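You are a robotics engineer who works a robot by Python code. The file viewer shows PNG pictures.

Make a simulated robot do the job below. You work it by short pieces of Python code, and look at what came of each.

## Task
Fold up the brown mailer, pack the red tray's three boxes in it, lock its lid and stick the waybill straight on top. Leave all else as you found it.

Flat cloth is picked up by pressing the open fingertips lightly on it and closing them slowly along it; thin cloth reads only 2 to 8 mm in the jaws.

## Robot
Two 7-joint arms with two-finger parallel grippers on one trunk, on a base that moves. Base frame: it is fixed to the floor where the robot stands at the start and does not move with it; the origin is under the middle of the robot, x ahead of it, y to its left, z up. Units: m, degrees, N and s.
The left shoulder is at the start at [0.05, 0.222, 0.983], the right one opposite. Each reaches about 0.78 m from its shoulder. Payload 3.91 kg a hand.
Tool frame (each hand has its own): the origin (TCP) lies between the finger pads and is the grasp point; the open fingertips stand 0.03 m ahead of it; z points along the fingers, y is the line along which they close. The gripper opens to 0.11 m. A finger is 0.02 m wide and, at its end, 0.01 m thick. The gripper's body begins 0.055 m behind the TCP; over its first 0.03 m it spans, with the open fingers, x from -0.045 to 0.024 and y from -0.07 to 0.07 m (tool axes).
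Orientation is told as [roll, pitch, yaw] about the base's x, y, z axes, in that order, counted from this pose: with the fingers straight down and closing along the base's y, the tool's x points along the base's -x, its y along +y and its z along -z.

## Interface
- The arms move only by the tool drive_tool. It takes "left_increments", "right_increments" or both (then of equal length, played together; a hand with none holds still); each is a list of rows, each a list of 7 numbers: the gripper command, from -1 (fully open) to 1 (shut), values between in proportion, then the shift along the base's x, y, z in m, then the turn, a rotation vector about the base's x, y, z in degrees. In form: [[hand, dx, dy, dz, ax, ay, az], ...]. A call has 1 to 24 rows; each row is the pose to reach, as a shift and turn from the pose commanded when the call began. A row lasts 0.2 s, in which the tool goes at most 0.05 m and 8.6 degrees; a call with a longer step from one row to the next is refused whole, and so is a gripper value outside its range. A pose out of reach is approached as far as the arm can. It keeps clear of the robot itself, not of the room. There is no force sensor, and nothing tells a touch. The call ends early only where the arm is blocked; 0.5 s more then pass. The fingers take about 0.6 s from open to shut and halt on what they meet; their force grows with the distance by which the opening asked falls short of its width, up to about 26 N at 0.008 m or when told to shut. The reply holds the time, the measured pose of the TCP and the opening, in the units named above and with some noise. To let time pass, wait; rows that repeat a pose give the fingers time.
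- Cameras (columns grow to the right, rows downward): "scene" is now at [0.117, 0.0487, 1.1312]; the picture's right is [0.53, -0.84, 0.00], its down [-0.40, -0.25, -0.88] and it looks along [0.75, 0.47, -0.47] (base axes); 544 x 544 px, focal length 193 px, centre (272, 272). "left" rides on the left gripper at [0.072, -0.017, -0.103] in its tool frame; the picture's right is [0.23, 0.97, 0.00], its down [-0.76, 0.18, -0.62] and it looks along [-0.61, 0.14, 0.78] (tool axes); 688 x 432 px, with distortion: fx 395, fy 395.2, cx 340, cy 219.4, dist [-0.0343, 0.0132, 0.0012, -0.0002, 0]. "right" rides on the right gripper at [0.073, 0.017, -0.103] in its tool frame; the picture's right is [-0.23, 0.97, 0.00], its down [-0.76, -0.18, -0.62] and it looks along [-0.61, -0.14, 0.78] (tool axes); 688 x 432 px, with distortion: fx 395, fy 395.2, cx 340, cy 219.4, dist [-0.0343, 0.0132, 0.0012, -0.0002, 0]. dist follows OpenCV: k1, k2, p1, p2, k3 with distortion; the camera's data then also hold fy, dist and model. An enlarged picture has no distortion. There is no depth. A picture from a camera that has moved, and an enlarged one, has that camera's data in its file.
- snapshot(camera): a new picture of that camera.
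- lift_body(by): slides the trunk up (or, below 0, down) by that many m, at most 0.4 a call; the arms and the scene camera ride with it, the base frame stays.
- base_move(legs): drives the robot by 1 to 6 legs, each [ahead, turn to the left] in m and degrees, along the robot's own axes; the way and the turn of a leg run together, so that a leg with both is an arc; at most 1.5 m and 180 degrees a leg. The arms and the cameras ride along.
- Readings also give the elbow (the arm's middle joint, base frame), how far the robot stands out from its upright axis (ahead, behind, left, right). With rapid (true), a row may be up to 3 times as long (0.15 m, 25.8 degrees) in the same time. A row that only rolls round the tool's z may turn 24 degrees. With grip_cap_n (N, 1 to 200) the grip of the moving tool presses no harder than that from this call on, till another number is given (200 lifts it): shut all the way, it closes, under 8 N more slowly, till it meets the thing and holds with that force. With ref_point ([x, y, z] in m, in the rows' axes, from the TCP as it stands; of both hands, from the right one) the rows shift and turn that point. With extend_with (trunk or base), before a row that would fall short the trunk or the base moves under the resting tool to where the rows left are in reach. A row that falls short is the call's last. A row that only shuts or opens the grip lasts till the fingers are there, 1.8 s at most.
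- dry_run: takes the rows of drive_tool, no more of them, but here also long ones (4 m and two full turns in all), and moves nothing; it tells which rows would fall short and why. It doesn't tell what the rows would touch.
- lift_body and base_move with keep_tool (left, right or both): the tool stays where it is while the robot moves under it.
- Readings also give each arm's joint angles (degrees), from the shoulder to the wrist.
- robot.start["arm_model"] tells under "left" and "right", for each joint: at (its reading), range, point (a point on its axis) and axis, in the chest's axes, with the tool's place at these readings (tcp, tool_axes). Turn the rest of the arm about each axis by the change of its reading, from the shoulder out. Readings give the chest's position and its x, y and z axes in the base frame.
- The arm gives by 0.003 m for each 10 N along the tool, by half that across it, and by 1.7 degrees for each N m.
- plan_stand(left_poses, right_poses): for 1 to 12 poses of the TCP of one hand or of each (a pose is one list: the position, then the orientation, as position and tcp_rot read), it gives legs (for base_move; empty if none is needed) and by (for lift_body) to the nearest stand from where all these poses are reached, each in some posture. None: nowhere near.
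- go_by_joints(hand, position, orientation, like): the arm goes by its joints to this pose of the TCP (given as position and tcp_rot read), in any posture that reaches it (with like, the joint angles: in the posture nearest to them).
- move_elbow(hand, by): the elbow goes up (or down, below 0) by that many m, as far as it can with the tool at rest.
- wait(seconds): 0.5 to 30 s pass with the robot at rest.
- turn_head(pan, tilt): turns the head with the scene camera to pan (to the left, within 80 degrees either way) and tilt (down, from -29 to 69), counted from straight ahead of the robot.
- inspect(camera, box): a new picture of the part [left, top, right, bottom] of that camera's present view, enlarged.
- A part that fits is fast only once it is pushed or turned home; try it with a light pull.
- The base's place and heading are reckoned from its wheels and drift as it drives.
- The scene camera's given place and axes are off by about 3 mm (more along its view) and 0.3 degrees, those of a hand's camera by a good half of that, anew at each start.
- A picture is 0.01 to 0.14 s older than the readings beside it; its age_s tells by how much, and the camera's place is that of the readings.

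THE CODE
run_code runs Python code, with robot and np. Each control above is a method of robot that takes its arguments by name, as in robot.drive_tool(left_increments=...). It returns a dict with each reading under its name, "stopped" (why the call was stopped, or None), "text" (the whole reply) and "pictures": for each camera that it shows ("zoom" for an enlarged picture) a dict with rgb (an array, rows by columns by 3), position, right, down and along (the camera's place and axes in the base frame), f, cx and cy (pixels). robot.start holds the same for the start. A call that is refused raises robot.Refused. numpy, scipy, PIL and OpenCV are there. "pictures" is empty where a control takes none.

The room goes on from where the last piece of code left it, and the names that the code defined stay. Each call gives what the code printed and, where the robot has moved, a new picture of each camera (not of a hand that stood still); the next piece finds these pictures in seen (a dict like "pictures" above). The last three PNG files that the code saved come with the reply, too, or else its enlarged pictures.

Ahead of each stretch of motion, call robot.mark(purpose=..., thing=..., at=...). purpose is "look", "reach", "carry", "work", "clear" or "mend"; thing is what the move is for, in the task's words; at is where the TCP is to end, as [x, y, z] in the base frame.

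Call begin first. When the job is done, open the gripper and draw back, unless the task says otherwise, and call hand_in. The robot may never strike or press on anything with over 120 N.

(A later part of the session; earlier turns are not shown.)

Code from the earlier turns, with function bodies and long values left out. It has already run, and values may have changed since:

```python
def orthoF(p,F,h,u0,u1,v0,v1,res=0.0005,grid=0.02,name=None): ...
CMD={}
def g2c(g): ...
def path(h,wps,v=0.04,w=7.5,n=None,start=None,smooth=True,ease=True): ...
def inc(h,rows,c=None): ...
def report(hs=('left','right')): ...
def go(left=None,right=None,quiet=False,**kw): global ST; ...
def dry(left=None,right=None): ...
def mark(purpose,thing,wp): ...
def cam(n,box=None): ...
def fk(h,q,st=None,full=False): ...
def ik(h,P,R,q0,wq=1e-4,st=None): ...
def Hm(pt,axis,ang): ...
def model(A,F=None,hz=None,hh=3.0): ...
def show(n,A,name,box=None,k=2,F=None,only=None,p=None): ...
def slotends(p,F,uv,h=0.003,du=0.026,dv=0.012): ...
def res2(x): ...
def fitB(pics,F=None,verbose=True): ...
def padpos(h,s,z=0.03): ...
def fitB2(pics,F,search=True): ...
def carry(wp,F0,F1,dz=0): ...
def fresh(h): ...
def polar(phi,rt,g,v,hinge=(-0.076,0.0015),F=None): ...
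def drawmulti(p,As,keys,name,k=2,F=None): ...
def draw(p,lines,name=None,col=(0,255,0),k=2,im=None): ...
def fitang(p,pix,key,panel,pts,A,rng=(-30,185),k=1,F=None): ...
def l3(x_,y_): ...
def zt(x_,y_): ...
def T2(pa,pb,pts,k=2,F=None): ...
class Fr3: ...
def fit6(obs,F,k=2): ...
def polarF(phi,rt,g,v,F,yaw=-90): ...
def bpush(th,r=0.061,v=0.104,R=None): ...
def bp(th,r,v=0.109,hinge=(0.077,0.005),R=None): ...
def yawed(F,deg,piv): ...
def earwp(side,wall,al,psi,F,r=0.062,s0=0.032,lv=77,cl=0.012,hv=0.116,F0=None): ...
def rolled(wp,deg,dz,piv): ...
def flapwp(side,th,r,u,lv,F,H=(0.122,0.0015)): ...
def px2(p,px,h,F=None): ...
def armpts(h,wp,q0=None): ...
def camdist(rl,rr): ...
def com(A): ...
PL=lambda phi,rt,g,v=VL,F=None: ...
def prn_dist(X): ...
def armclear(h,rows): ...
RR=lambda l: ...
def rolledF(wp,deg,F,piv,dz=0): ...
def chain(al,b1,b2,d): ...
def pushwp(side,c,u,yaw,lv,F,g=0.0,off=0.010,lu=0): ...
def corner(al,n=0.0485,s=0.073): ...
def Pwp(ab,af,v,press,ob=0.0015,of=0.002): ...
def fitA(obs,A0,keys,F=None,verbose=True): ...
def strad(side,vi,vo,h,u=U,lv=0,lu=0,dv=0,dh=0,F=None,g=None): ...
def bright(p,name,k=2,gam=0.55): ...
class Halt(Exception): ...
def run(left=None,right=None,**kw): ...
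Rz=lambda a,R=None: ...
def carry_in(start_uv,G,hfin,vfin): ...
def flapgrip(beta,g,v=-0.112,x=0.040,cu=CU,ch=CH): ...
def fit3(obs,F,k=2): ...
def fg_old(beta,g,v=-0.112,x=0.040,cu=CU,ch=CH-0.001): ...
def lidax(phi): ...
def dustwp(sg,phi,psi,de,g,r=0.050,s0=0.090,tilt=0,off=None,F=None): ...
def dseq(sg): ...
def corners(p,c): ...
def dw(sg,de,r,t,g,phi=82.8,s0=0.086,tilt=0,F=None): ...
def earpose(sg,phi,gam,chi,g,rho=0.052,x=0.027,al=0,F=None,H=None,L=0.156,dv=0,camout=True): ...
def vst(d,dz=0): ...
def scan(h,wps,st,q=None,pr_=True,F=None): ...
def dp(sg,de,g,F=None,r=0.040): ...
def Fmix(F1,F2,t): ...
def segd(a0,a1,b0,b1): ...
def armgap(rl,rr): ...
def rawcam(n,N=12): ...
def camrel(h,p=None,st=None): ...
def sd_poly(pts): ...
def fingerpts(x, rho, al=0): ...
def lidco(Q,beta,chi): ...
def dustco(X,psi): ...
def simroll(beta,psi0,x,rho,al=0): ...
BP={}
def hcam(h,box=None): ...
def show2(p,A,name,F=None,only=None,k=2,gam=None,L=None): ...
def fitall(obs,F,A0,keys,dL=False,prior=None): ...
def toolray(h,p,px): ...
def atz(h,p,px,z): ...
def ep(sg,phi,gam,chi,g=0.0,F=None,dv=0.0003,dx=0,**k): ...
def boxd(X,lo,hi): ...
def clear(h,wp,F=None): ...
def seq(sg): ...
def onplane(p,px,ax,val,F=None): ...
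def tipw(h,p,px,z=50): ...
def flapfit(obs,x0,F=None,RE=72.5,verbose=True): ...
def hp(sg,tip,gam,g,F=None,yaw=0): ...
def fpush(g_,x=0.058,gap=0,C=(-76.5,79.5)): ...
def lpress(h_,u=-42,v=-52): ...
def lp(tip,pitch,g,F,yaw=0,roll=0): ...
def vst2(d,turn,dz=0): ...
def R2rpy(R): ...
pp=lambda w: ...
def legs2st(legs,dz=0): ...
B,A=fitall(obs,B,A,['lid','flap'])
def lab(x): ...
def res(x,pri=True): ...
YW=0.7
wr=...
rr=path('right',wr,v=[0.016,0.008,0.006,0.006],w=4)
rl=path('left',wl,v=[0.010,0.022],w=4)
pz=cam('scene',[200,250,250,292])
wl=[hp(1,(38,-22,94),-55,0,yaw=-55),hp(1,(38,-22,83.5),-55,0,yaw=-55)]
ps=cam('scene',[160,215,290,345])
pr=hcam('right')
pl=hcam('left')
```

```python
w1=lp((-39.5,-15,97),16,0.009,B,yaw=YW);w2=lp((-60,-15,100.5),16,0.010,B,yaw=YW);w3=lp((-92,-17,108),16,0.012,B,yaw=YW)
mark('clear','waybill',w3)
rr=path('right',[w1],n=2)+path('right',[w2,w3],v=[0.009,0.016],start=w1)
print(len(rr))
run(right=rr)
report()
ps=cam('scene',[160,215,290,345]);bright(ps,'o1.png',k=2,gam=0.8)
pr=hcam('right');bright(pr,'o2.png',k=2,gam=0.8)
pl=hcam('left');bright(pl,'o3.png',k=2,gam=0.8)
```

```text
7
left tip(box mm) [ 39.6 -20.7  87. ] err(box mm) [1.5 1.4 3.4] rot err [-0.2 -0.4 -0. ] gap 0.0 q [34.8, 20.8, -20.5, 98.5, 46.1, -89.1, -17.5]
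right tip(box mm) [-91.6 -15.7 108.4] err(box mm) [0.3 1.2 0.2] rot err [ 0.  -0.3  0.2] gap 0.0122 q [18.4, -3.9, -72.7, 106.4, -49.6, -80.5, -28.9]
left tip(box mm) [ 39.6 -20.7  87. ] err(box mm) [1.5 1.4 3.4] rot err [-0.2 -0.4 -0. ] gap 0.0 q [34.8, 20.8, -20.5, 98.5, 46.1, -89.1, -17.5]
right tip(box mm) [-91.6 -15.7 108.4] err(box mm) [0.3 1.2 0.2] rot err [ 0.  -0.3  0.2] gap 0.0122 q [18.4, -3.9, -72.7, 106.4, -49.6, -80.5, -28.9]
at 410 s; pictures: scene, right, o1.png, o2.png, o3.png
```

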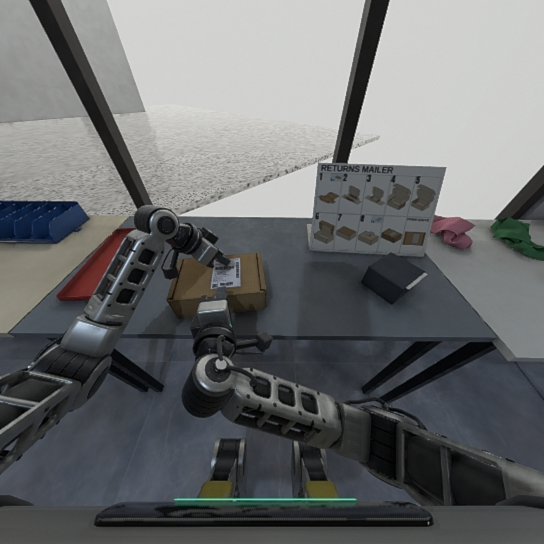

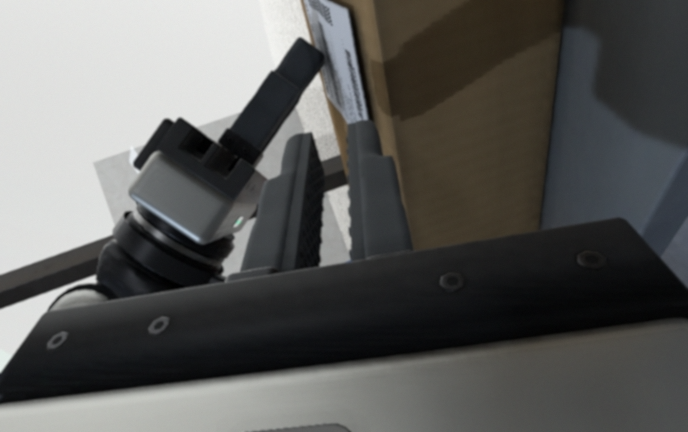

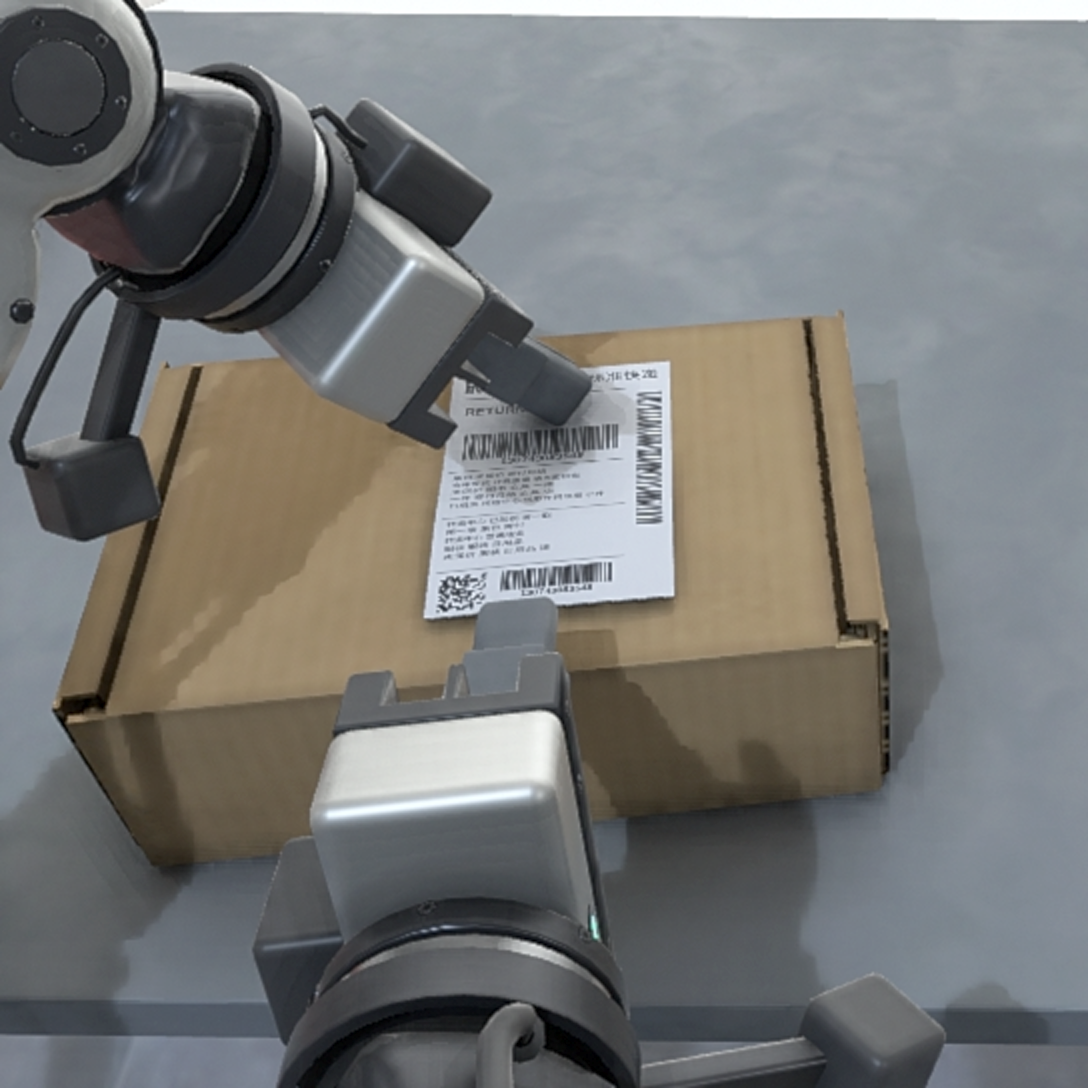

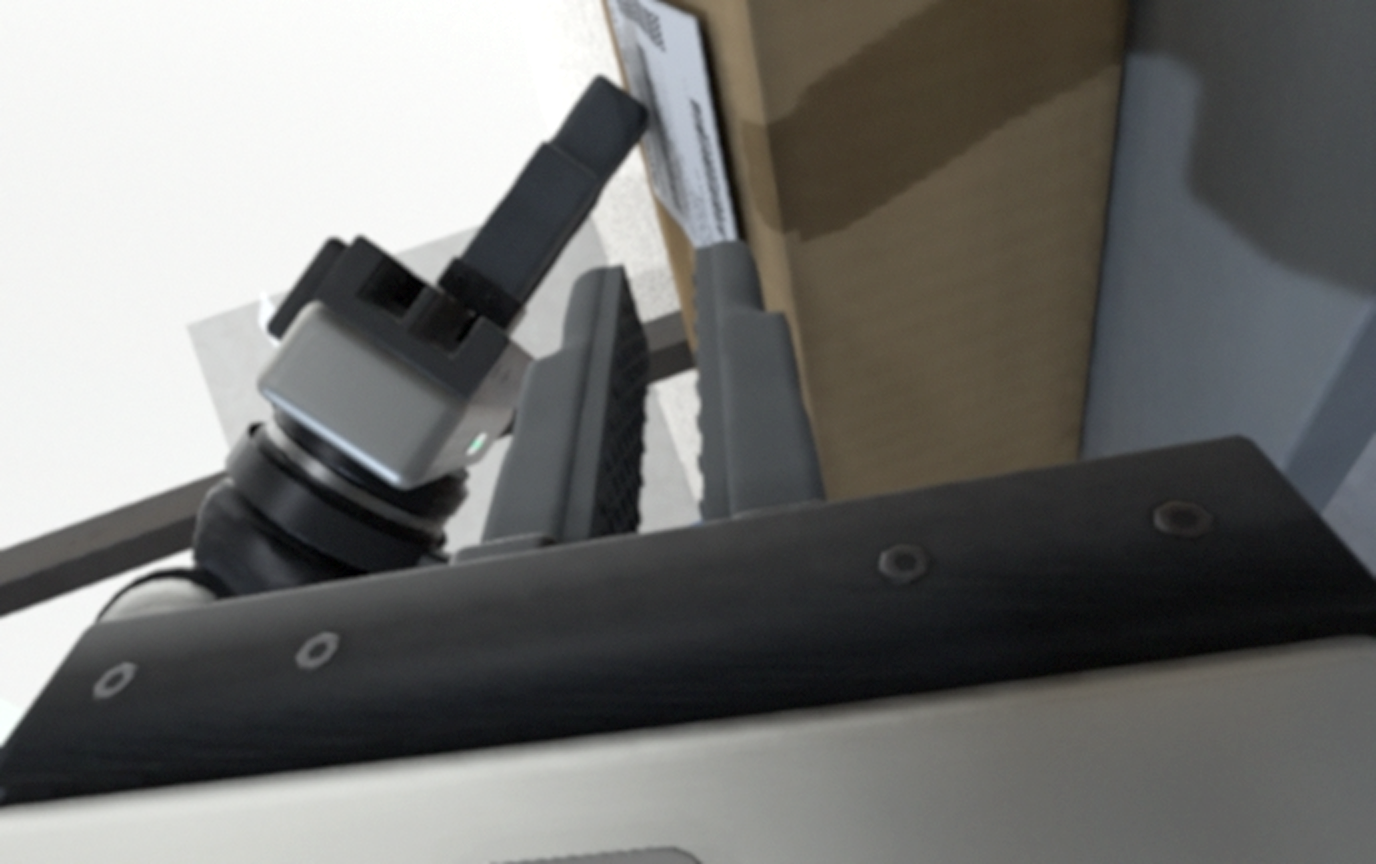

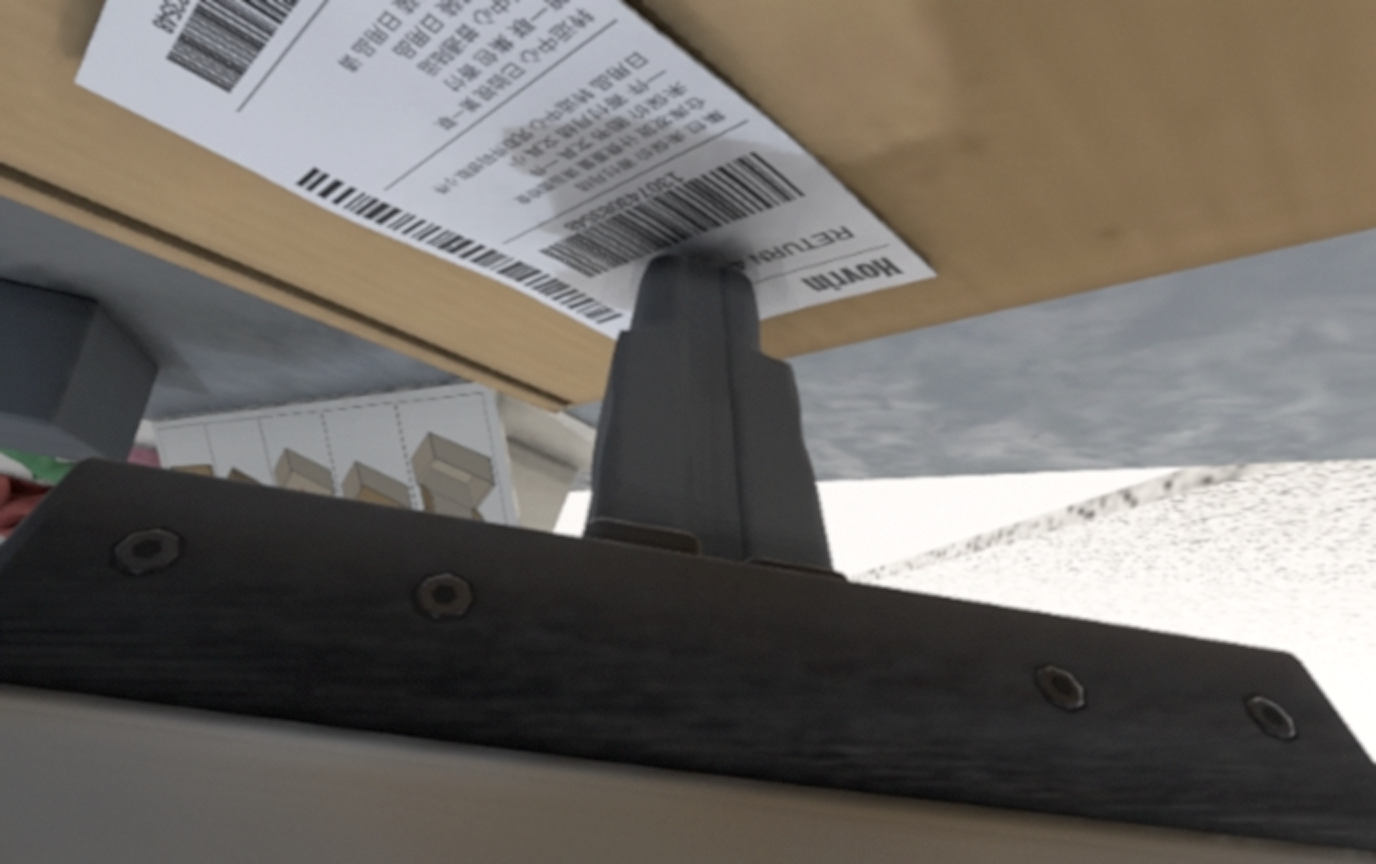

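```python
def dab(u,v,start,hi=95,lo=83.3,hold=1,g=0,yaw=-55,gam=-55):
    s=B.l(start[0]+start[1]@[0,0,.03])*1000
    w=[hp(1,(s[0]*0.85+u*0.15,s[1]*0.85+v*0.15,hi-2),gam,g,yaw=yaw),hp(1,(s[0]*0.5+u*0.5,s[1]*0.5+v*0.5,hi+2),gam,g,yaw=yaw),hp(1,(u,v,hi-3),gam,g,yaw=yaw)]
    e=hp(1,(u,v,lo),gam,g,yaw=yaw)
    return path('left',w,v=[0.011,0.016,0.016],start=start)+path('left',[e],v=0.005,start=w[-1])+[e]*hold
r1=dab(4,-27,CMD['left'],hold=2);r2=dab(-36,-27,r1[-1],hold=1)
rl=r1+r2
wr=[lp((-120,-80,135),16,0.05,B,yaw=5),lp((-150,-270,175),16,0.085,B,yaw=15)]
rr=path('right',wr,v=[0.03,0.04],w=5)
print(len(rl),len(rr))
for a in rl: print((B.l(a[0]+a[1]@[0,0,.03])*1000).round(0),end=' ')
print([clear('right',w) for w in rr])
N=max(len(rr),len(rl));armgap(rl+[rl[-1]]*(N-len(rl)),rr+[rr[-1]]*(N-len(rr)))
dry(left=rl,right=rr)
```

```text
14 8
[ 33. -23.  93.] [ 19. -25.  97.] [  4. -27.  92.] [  4. -27.  88.] [  4. -27.  83.] [  4. -27.  83.] [  4. -27.  83.] [ -0. -27.  91.] [-10. -27.  96.] [-23. -27.  96.] [-36. -27.  92.] [-36. -27.  88.] [-36. -27.  83.] [-36. -27.  83.] [[139, 130, 116, 95, 192], [153, 141, 128, 107, 204], [168, 149, 137, 116, 212], [187, 156, 149, 124, 219], [211, 163, 161, 131, 225], [239, 168, 178, 138, 230], [272, 173, 202, 143, 234], [308, 177, 233, 147, 236]]
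[201, 209, 215, 239, 268, 290, 328, 374, 369, 363, 357, 357, 358, 358] [ 25.  23. -21. 116.  44. -93.  -9.] [  78.   77. -123.  143.  -55.  -46.   28.]
right hand would fall short: row 6, 7, 8, 9, 10, 11, 12, 13, 14 (row 6: joint 4 at its end (1 is at the shoulder); short by 0.026 m and 1.0 degrees; the last pose is in reach with the trunk moved by -0.3 m; with extend_with the robot looks for a place from which the rows are in reach)
at 410 s; pictures: scene
```

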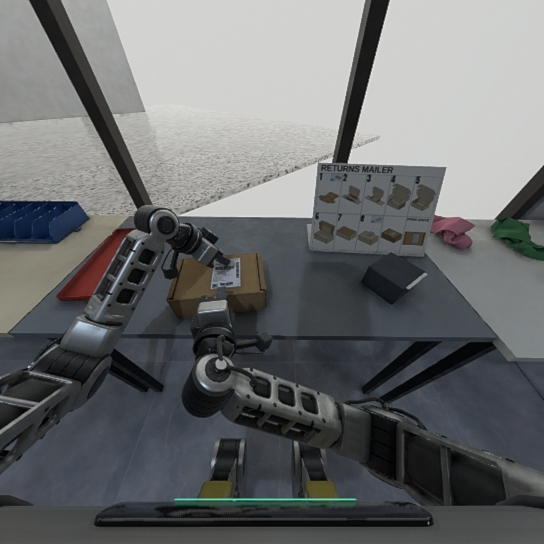

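```python
wr=[lp((-112,-75,130),16,0.05,B,yaw=8),lp((-105,-225,160),14,0.085,B,yaw=30)]
rr=path('right',wr,v=[0.03,0.035],w=5)
print(len(rr),[clear('right',w) for w in rr])
N=max(len(rr),len(rl));armgap(rl+[rl[-1]]*(N-len(rl)),rr+[rr[-1]]*(N-len(rr)))
dry(left=rl,right=rr)
for a in rr: print((B.l(a[0]+a[1]@[0,0,.03])*1000).round(0),round(a[2],3),end=' ')
```

```text
7 [[137, 128, 115, 94, 191], [147, 135, 123, 103, 198], [157, 137, 125, 107, 200], [173, 139, 133, 111, 199], [194, 141, 143, 114, 196], [220, 143, 158, 117, 191], [249, 147, 180, 120, 184]]
[205, 210, 214, 238, 264, 293, 324, 322, 317, 312, 307, 307, 307, 307] [ 25.  23. -21. 116.  44. -93.  -9.] [ 24.  63. -53. 139.  -4. -32. -28.]
every row is in reach
[-103.  -41.  118.] 0.029 [-111.  -67.  128.] 0.045 [-113.  -95.  135.] 0.055 [-115. -124.  143.] 0.063 [-114. -156.  150.] 0.07 [-111. -189.  155.] 0.078 [-105. -225.  160.] 0.085
at 410 s; pictures: scene
```

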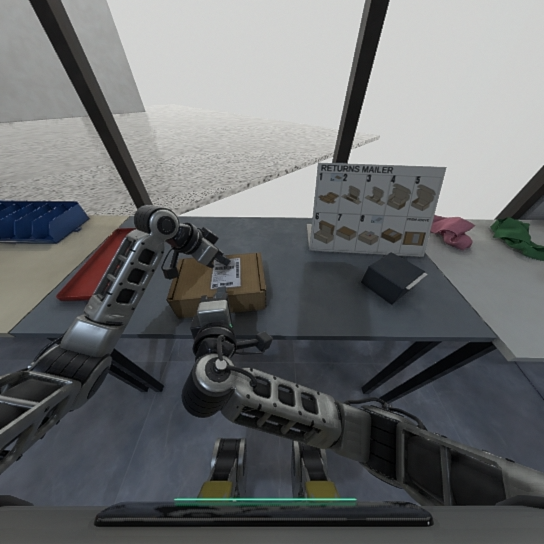

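```python
mark('work','waybill',rl[-1])
run(left=rl,right=rr)
report()
ps=cam('scene',[160,215,290,345]);bright(ps,'o1.png',k=2,gam=0.8)
pr=hcam('right');bright(pr,'o2.png',k=2,gam=0.8)
pl=hcam('left');bright(pl,'o3.png',k=2,gam=0.8)
for h in BP:
    P,R=BP[h];print(h,(B.l(P+R@[0,0,.03])*1000).round(1))
```

```text
left tip(box mm) [-34.7 -28.   87.2] err(box mm) [ 1.  -0.9  3.7] rot err [-0.4 -0.5  0.1] gap 0.0 q [24.9, 22.6, -20.3, 116.5, 43.7, -93.3, -9.3]
right tip(box mm) [-102.8 -224.   160.1] err(box mm) [2.2 1.1 0.2] rot err [-0.2  0.1 -0.1] gap 0.085 q [23.5, 62.3, -51.8, 138.2, -1.9, -32.4, -30.5]
left tip(box mm) [-34.7 -28.   87.2] err(box mm) [ 1.  -0.9  3.7] rot err [-0.4 -0.5  0.1] gap 0.0 q [24.9, 22.6, -20.3, 116.5, 43.7, -93.3, -9.3]
right tip(box mm) [-102.8 -224.   160.1] err(box mm) [2.2 1.1 0.2] rot err [-0.2  0.1 -0.1] gap 0.085 q [23.5, 62.3, -51.8, 138.2, -1.9, -32.4, -30.5]
left [-35.6 -27.9  86. ]
right [-102.5 -224.8  159.6]
at 413 s; pictures: scene, right, left, o1.png, o2.png, o3.png
```

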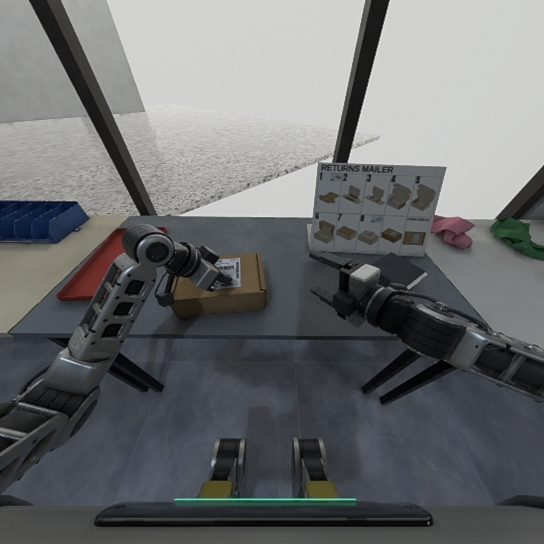

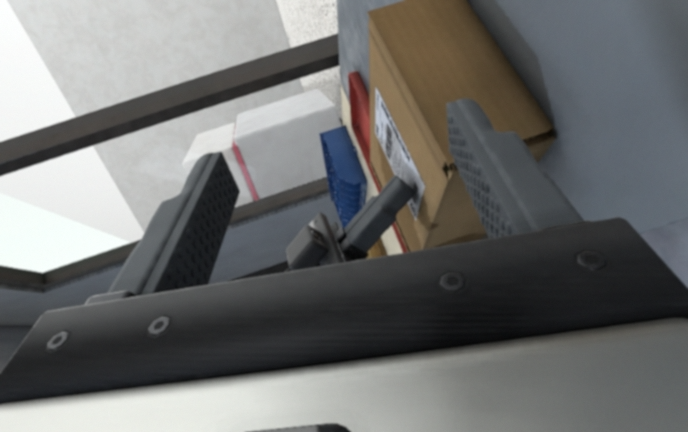

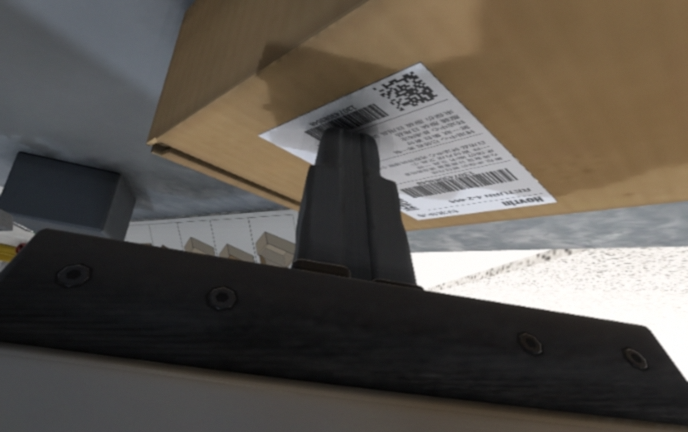

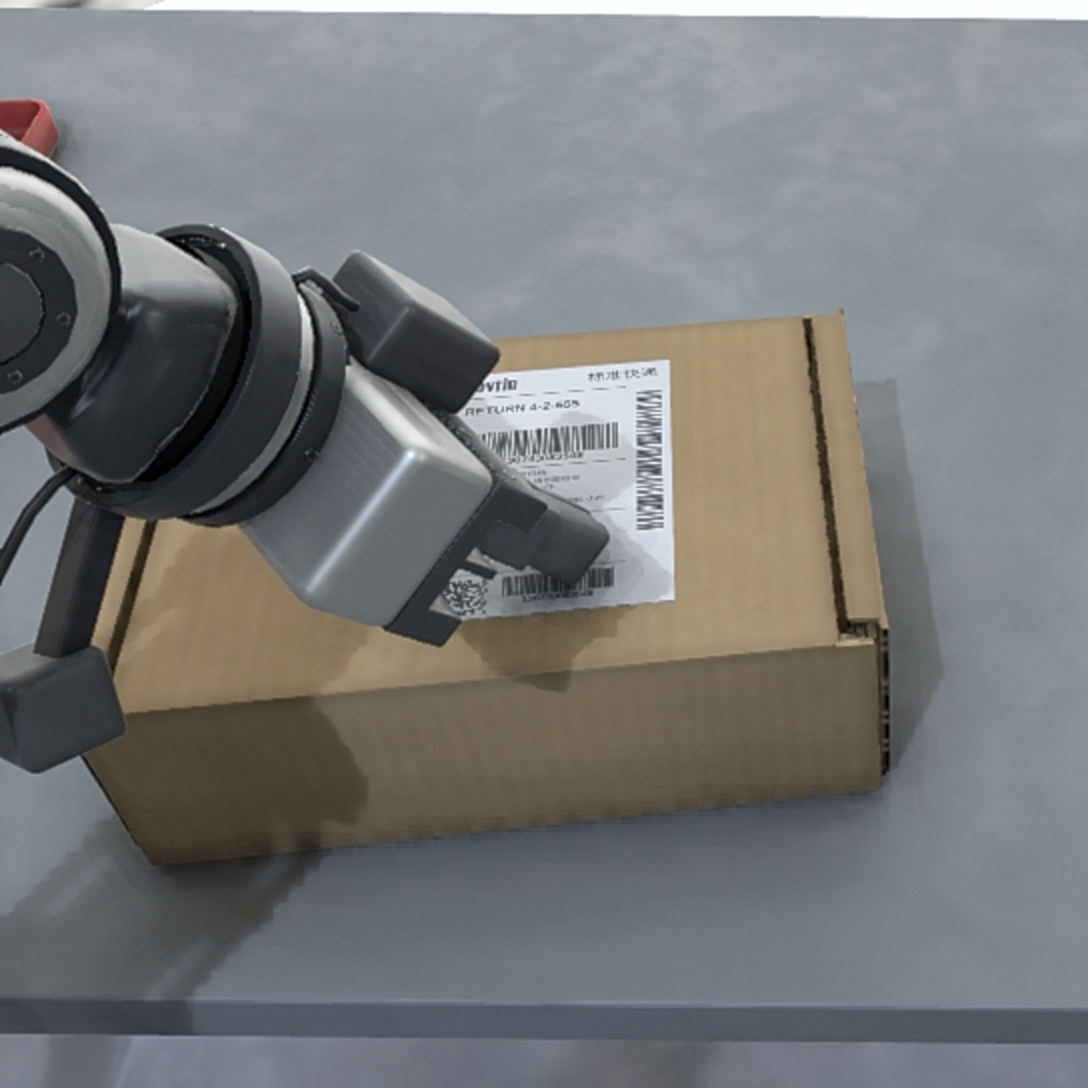

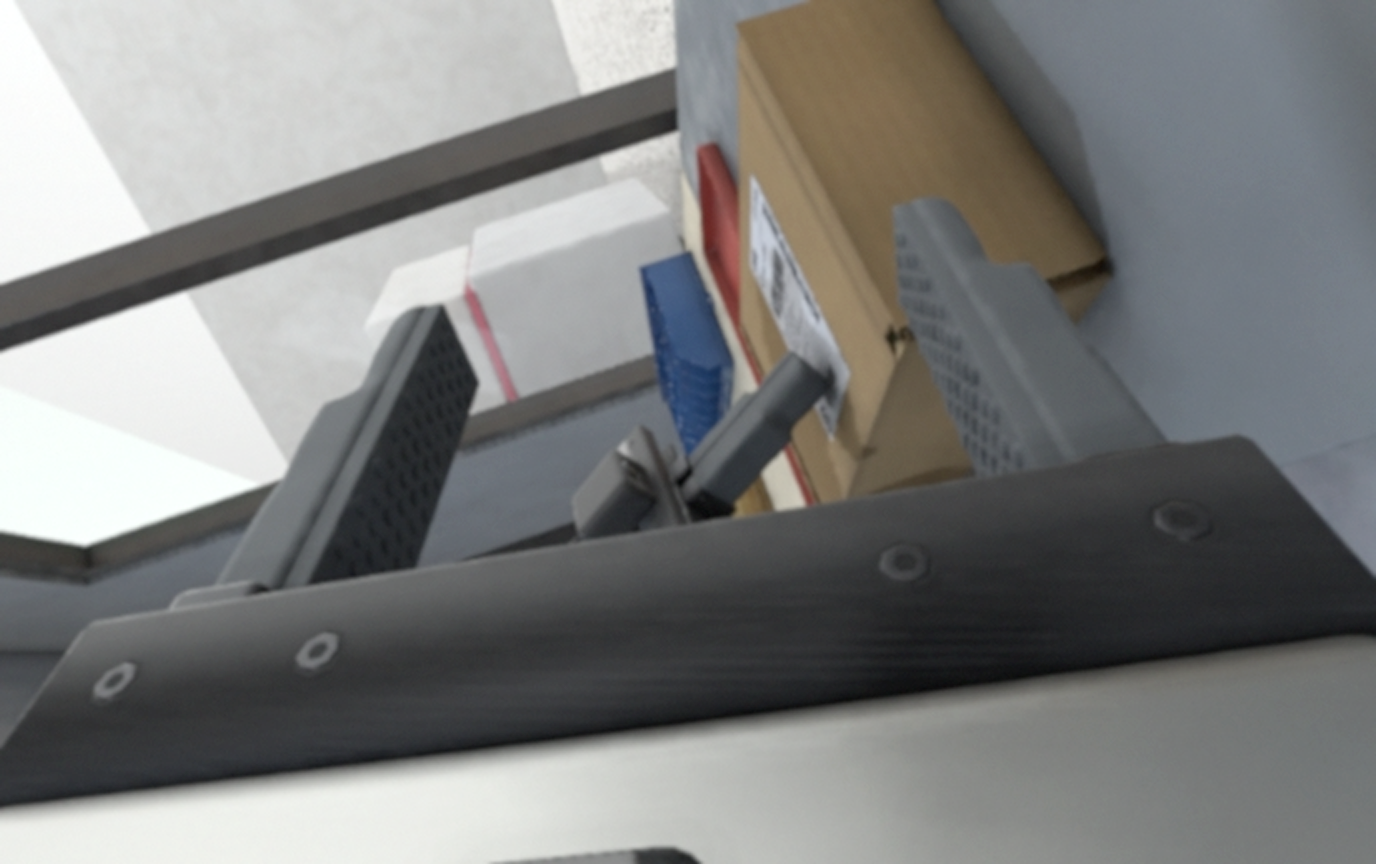

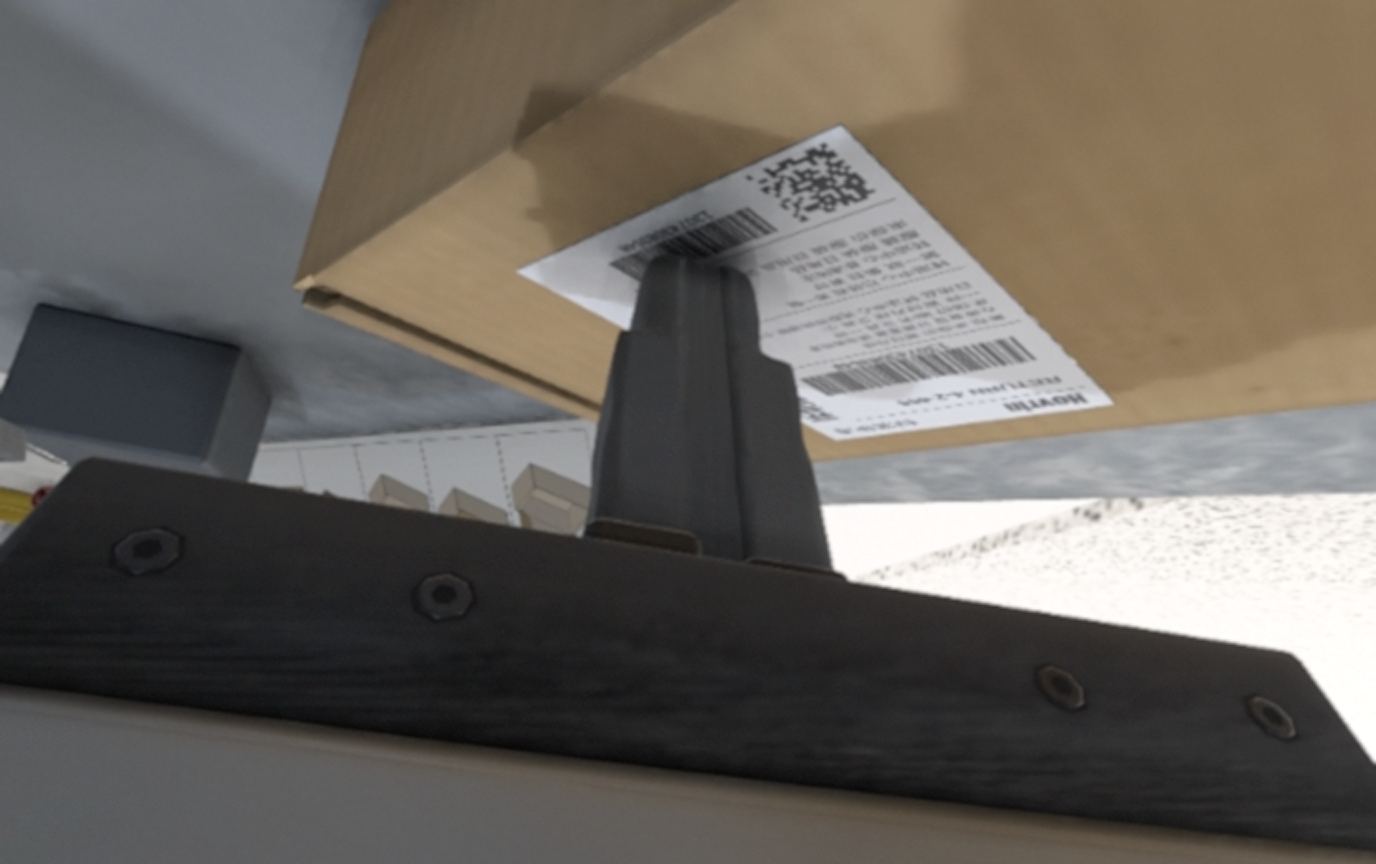

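```python
a=hcam('left',[400,40,580,230]);bright(a,'o1.png',k=2,gam=0.9)
b=hcam('right',[360,75,450,230]);bright(b,'o2.png',k=2,gam=0.9)
c=cam('scene',[215,250,255,295]);bright(c,'o3.png',k=2,gam=0.9)
```

```text
at 413 s; pictures: o1.png, o2.png, o3.png
```

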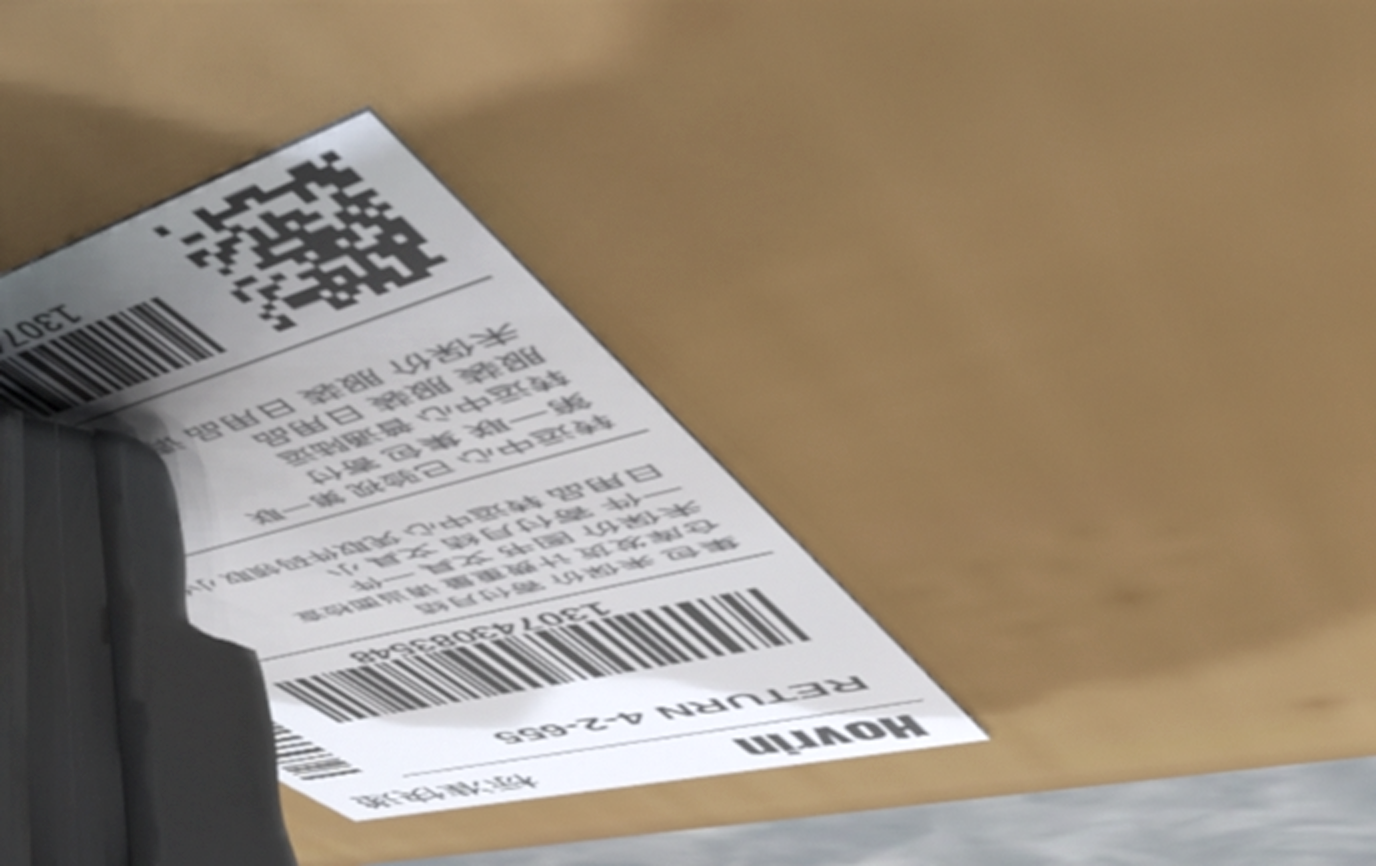

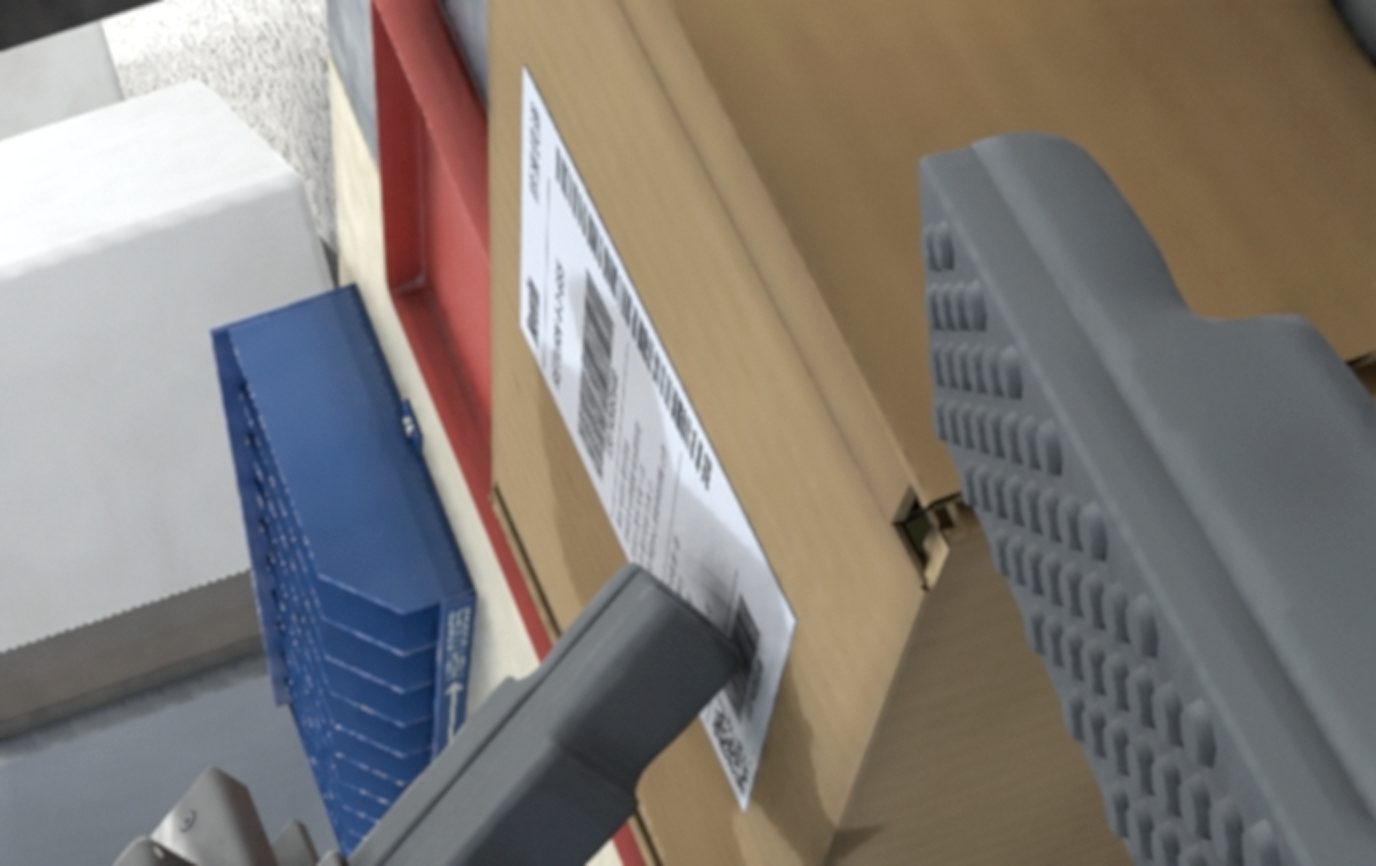

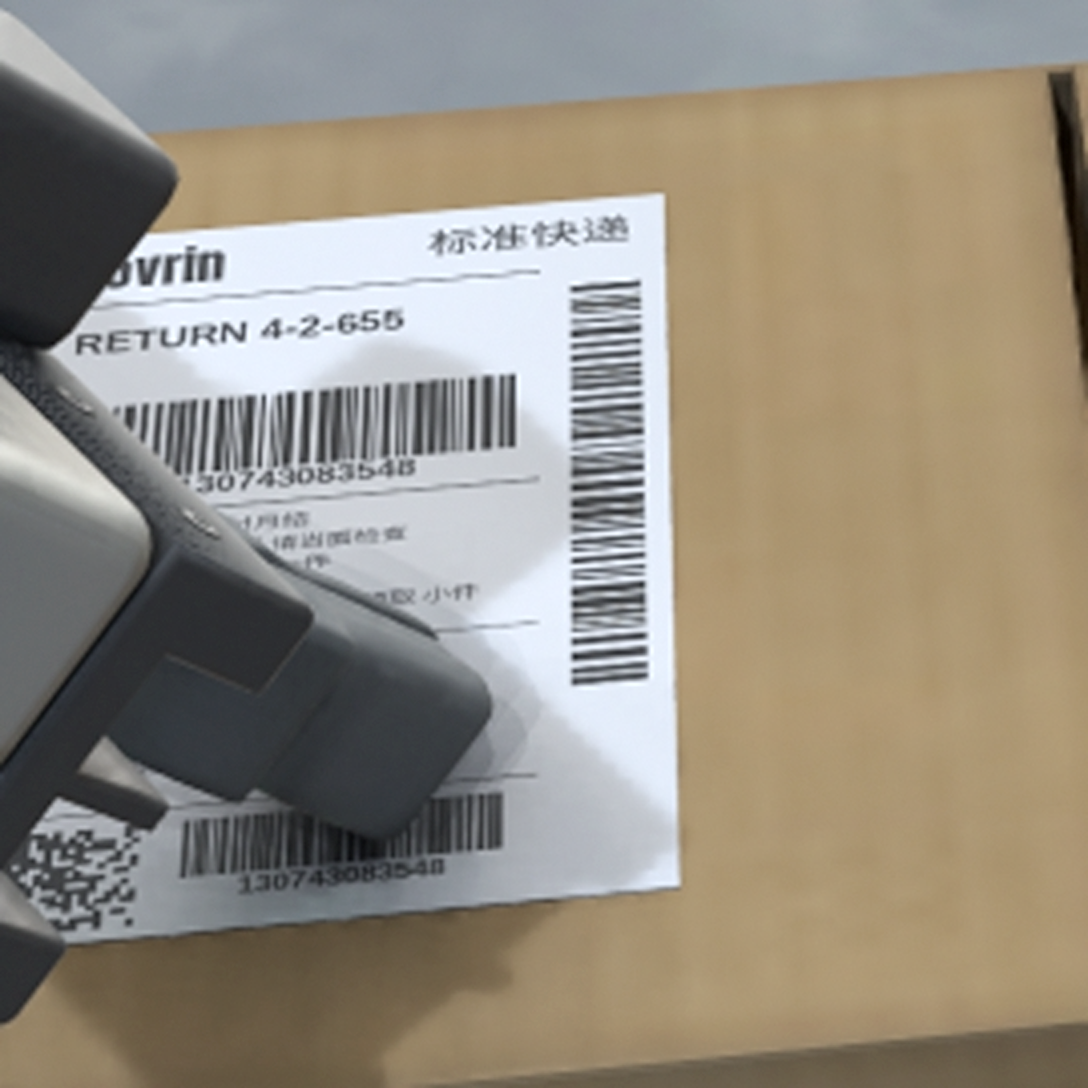

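```python
wl=[hp(1,(-40,-18,112),-55,0.0,yaw=-55),hp(1,(-60,60,170),-52,0.05,yaw=-52),hp(1,(-70,170,215),-48,0.085,yaw=-50)]
rl=path('left',wl,v=[0.016,0.035,0.04],w=5)
print(len(rl),[clear('left',w) for w in rl])
r_=dry(left=rl)
if 'every row is in reach' in r_['text']:
    mark('clear','waybill',wl[-1])
    run(left=rl)
    report()
    ps=cam('scene',[160,215,290,345]);bright(ps,'o1.png',k=2,gam=0.8)
    b=hcam('right',[360,75,450,230]);bright(b,'o2.png',k=2,gam=0.9)
    pl=hcam('left');bright(pl,'o3.png',k=2,gam=0.8)
```

```text
8 [[70, 135, 71, 153, 227], [84, 150, 86, 168, 243], [103, 168, 105, 186, 260], [125, 188, 124, 206, 279], [148, 206, 142, 224, 296], [172, 221, 161, 238, 310], [199, 234, 183, 251, 322], [228, 245, 207, 262, 333]]
every row is in reach
left tip(box mm) [-69.5 168.7 214.1] err(box mm) [ 0.5 -1.2 -1. ] rot err [-0.2 -0.1 -0.1] gap 0.0848 q [12.7, 51.7, 20.2, 124.3, 83.2, -96.2, -13.3]
right tip(box mm) [-102.3 -224.3  159.8] err(box mm) [ 2.7  0.8 -0.1] rot err [-0.1  0.2 -0.1] gap 0.085 q [23.7, 62.4, -51.8, 138.3, -1.7, -32.5, -30.6]
left tip(box mm) [-69.5 168.7 214.1] err(box mm) [ 0.5 -1.2 -1. ] rot err [-0.2 -0.1 -0.1] gap 0.0848 q [12.7, 51.7, 20.2, 124.3, 83.2, -96.2, -13.3]
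right tip(box mm) [-102.3 -224.3  159.8] err(box mm) [ 2.7  0.8 -0.1] rot err [-0.1  0.2 -0.1] gap 0.085 q [23.7, 62.4, -51.8, 138.3, -1.7, -32.5, -30.6]
at 415 s; pictures: scene, left, o1.png, o2.png, o3.png
```

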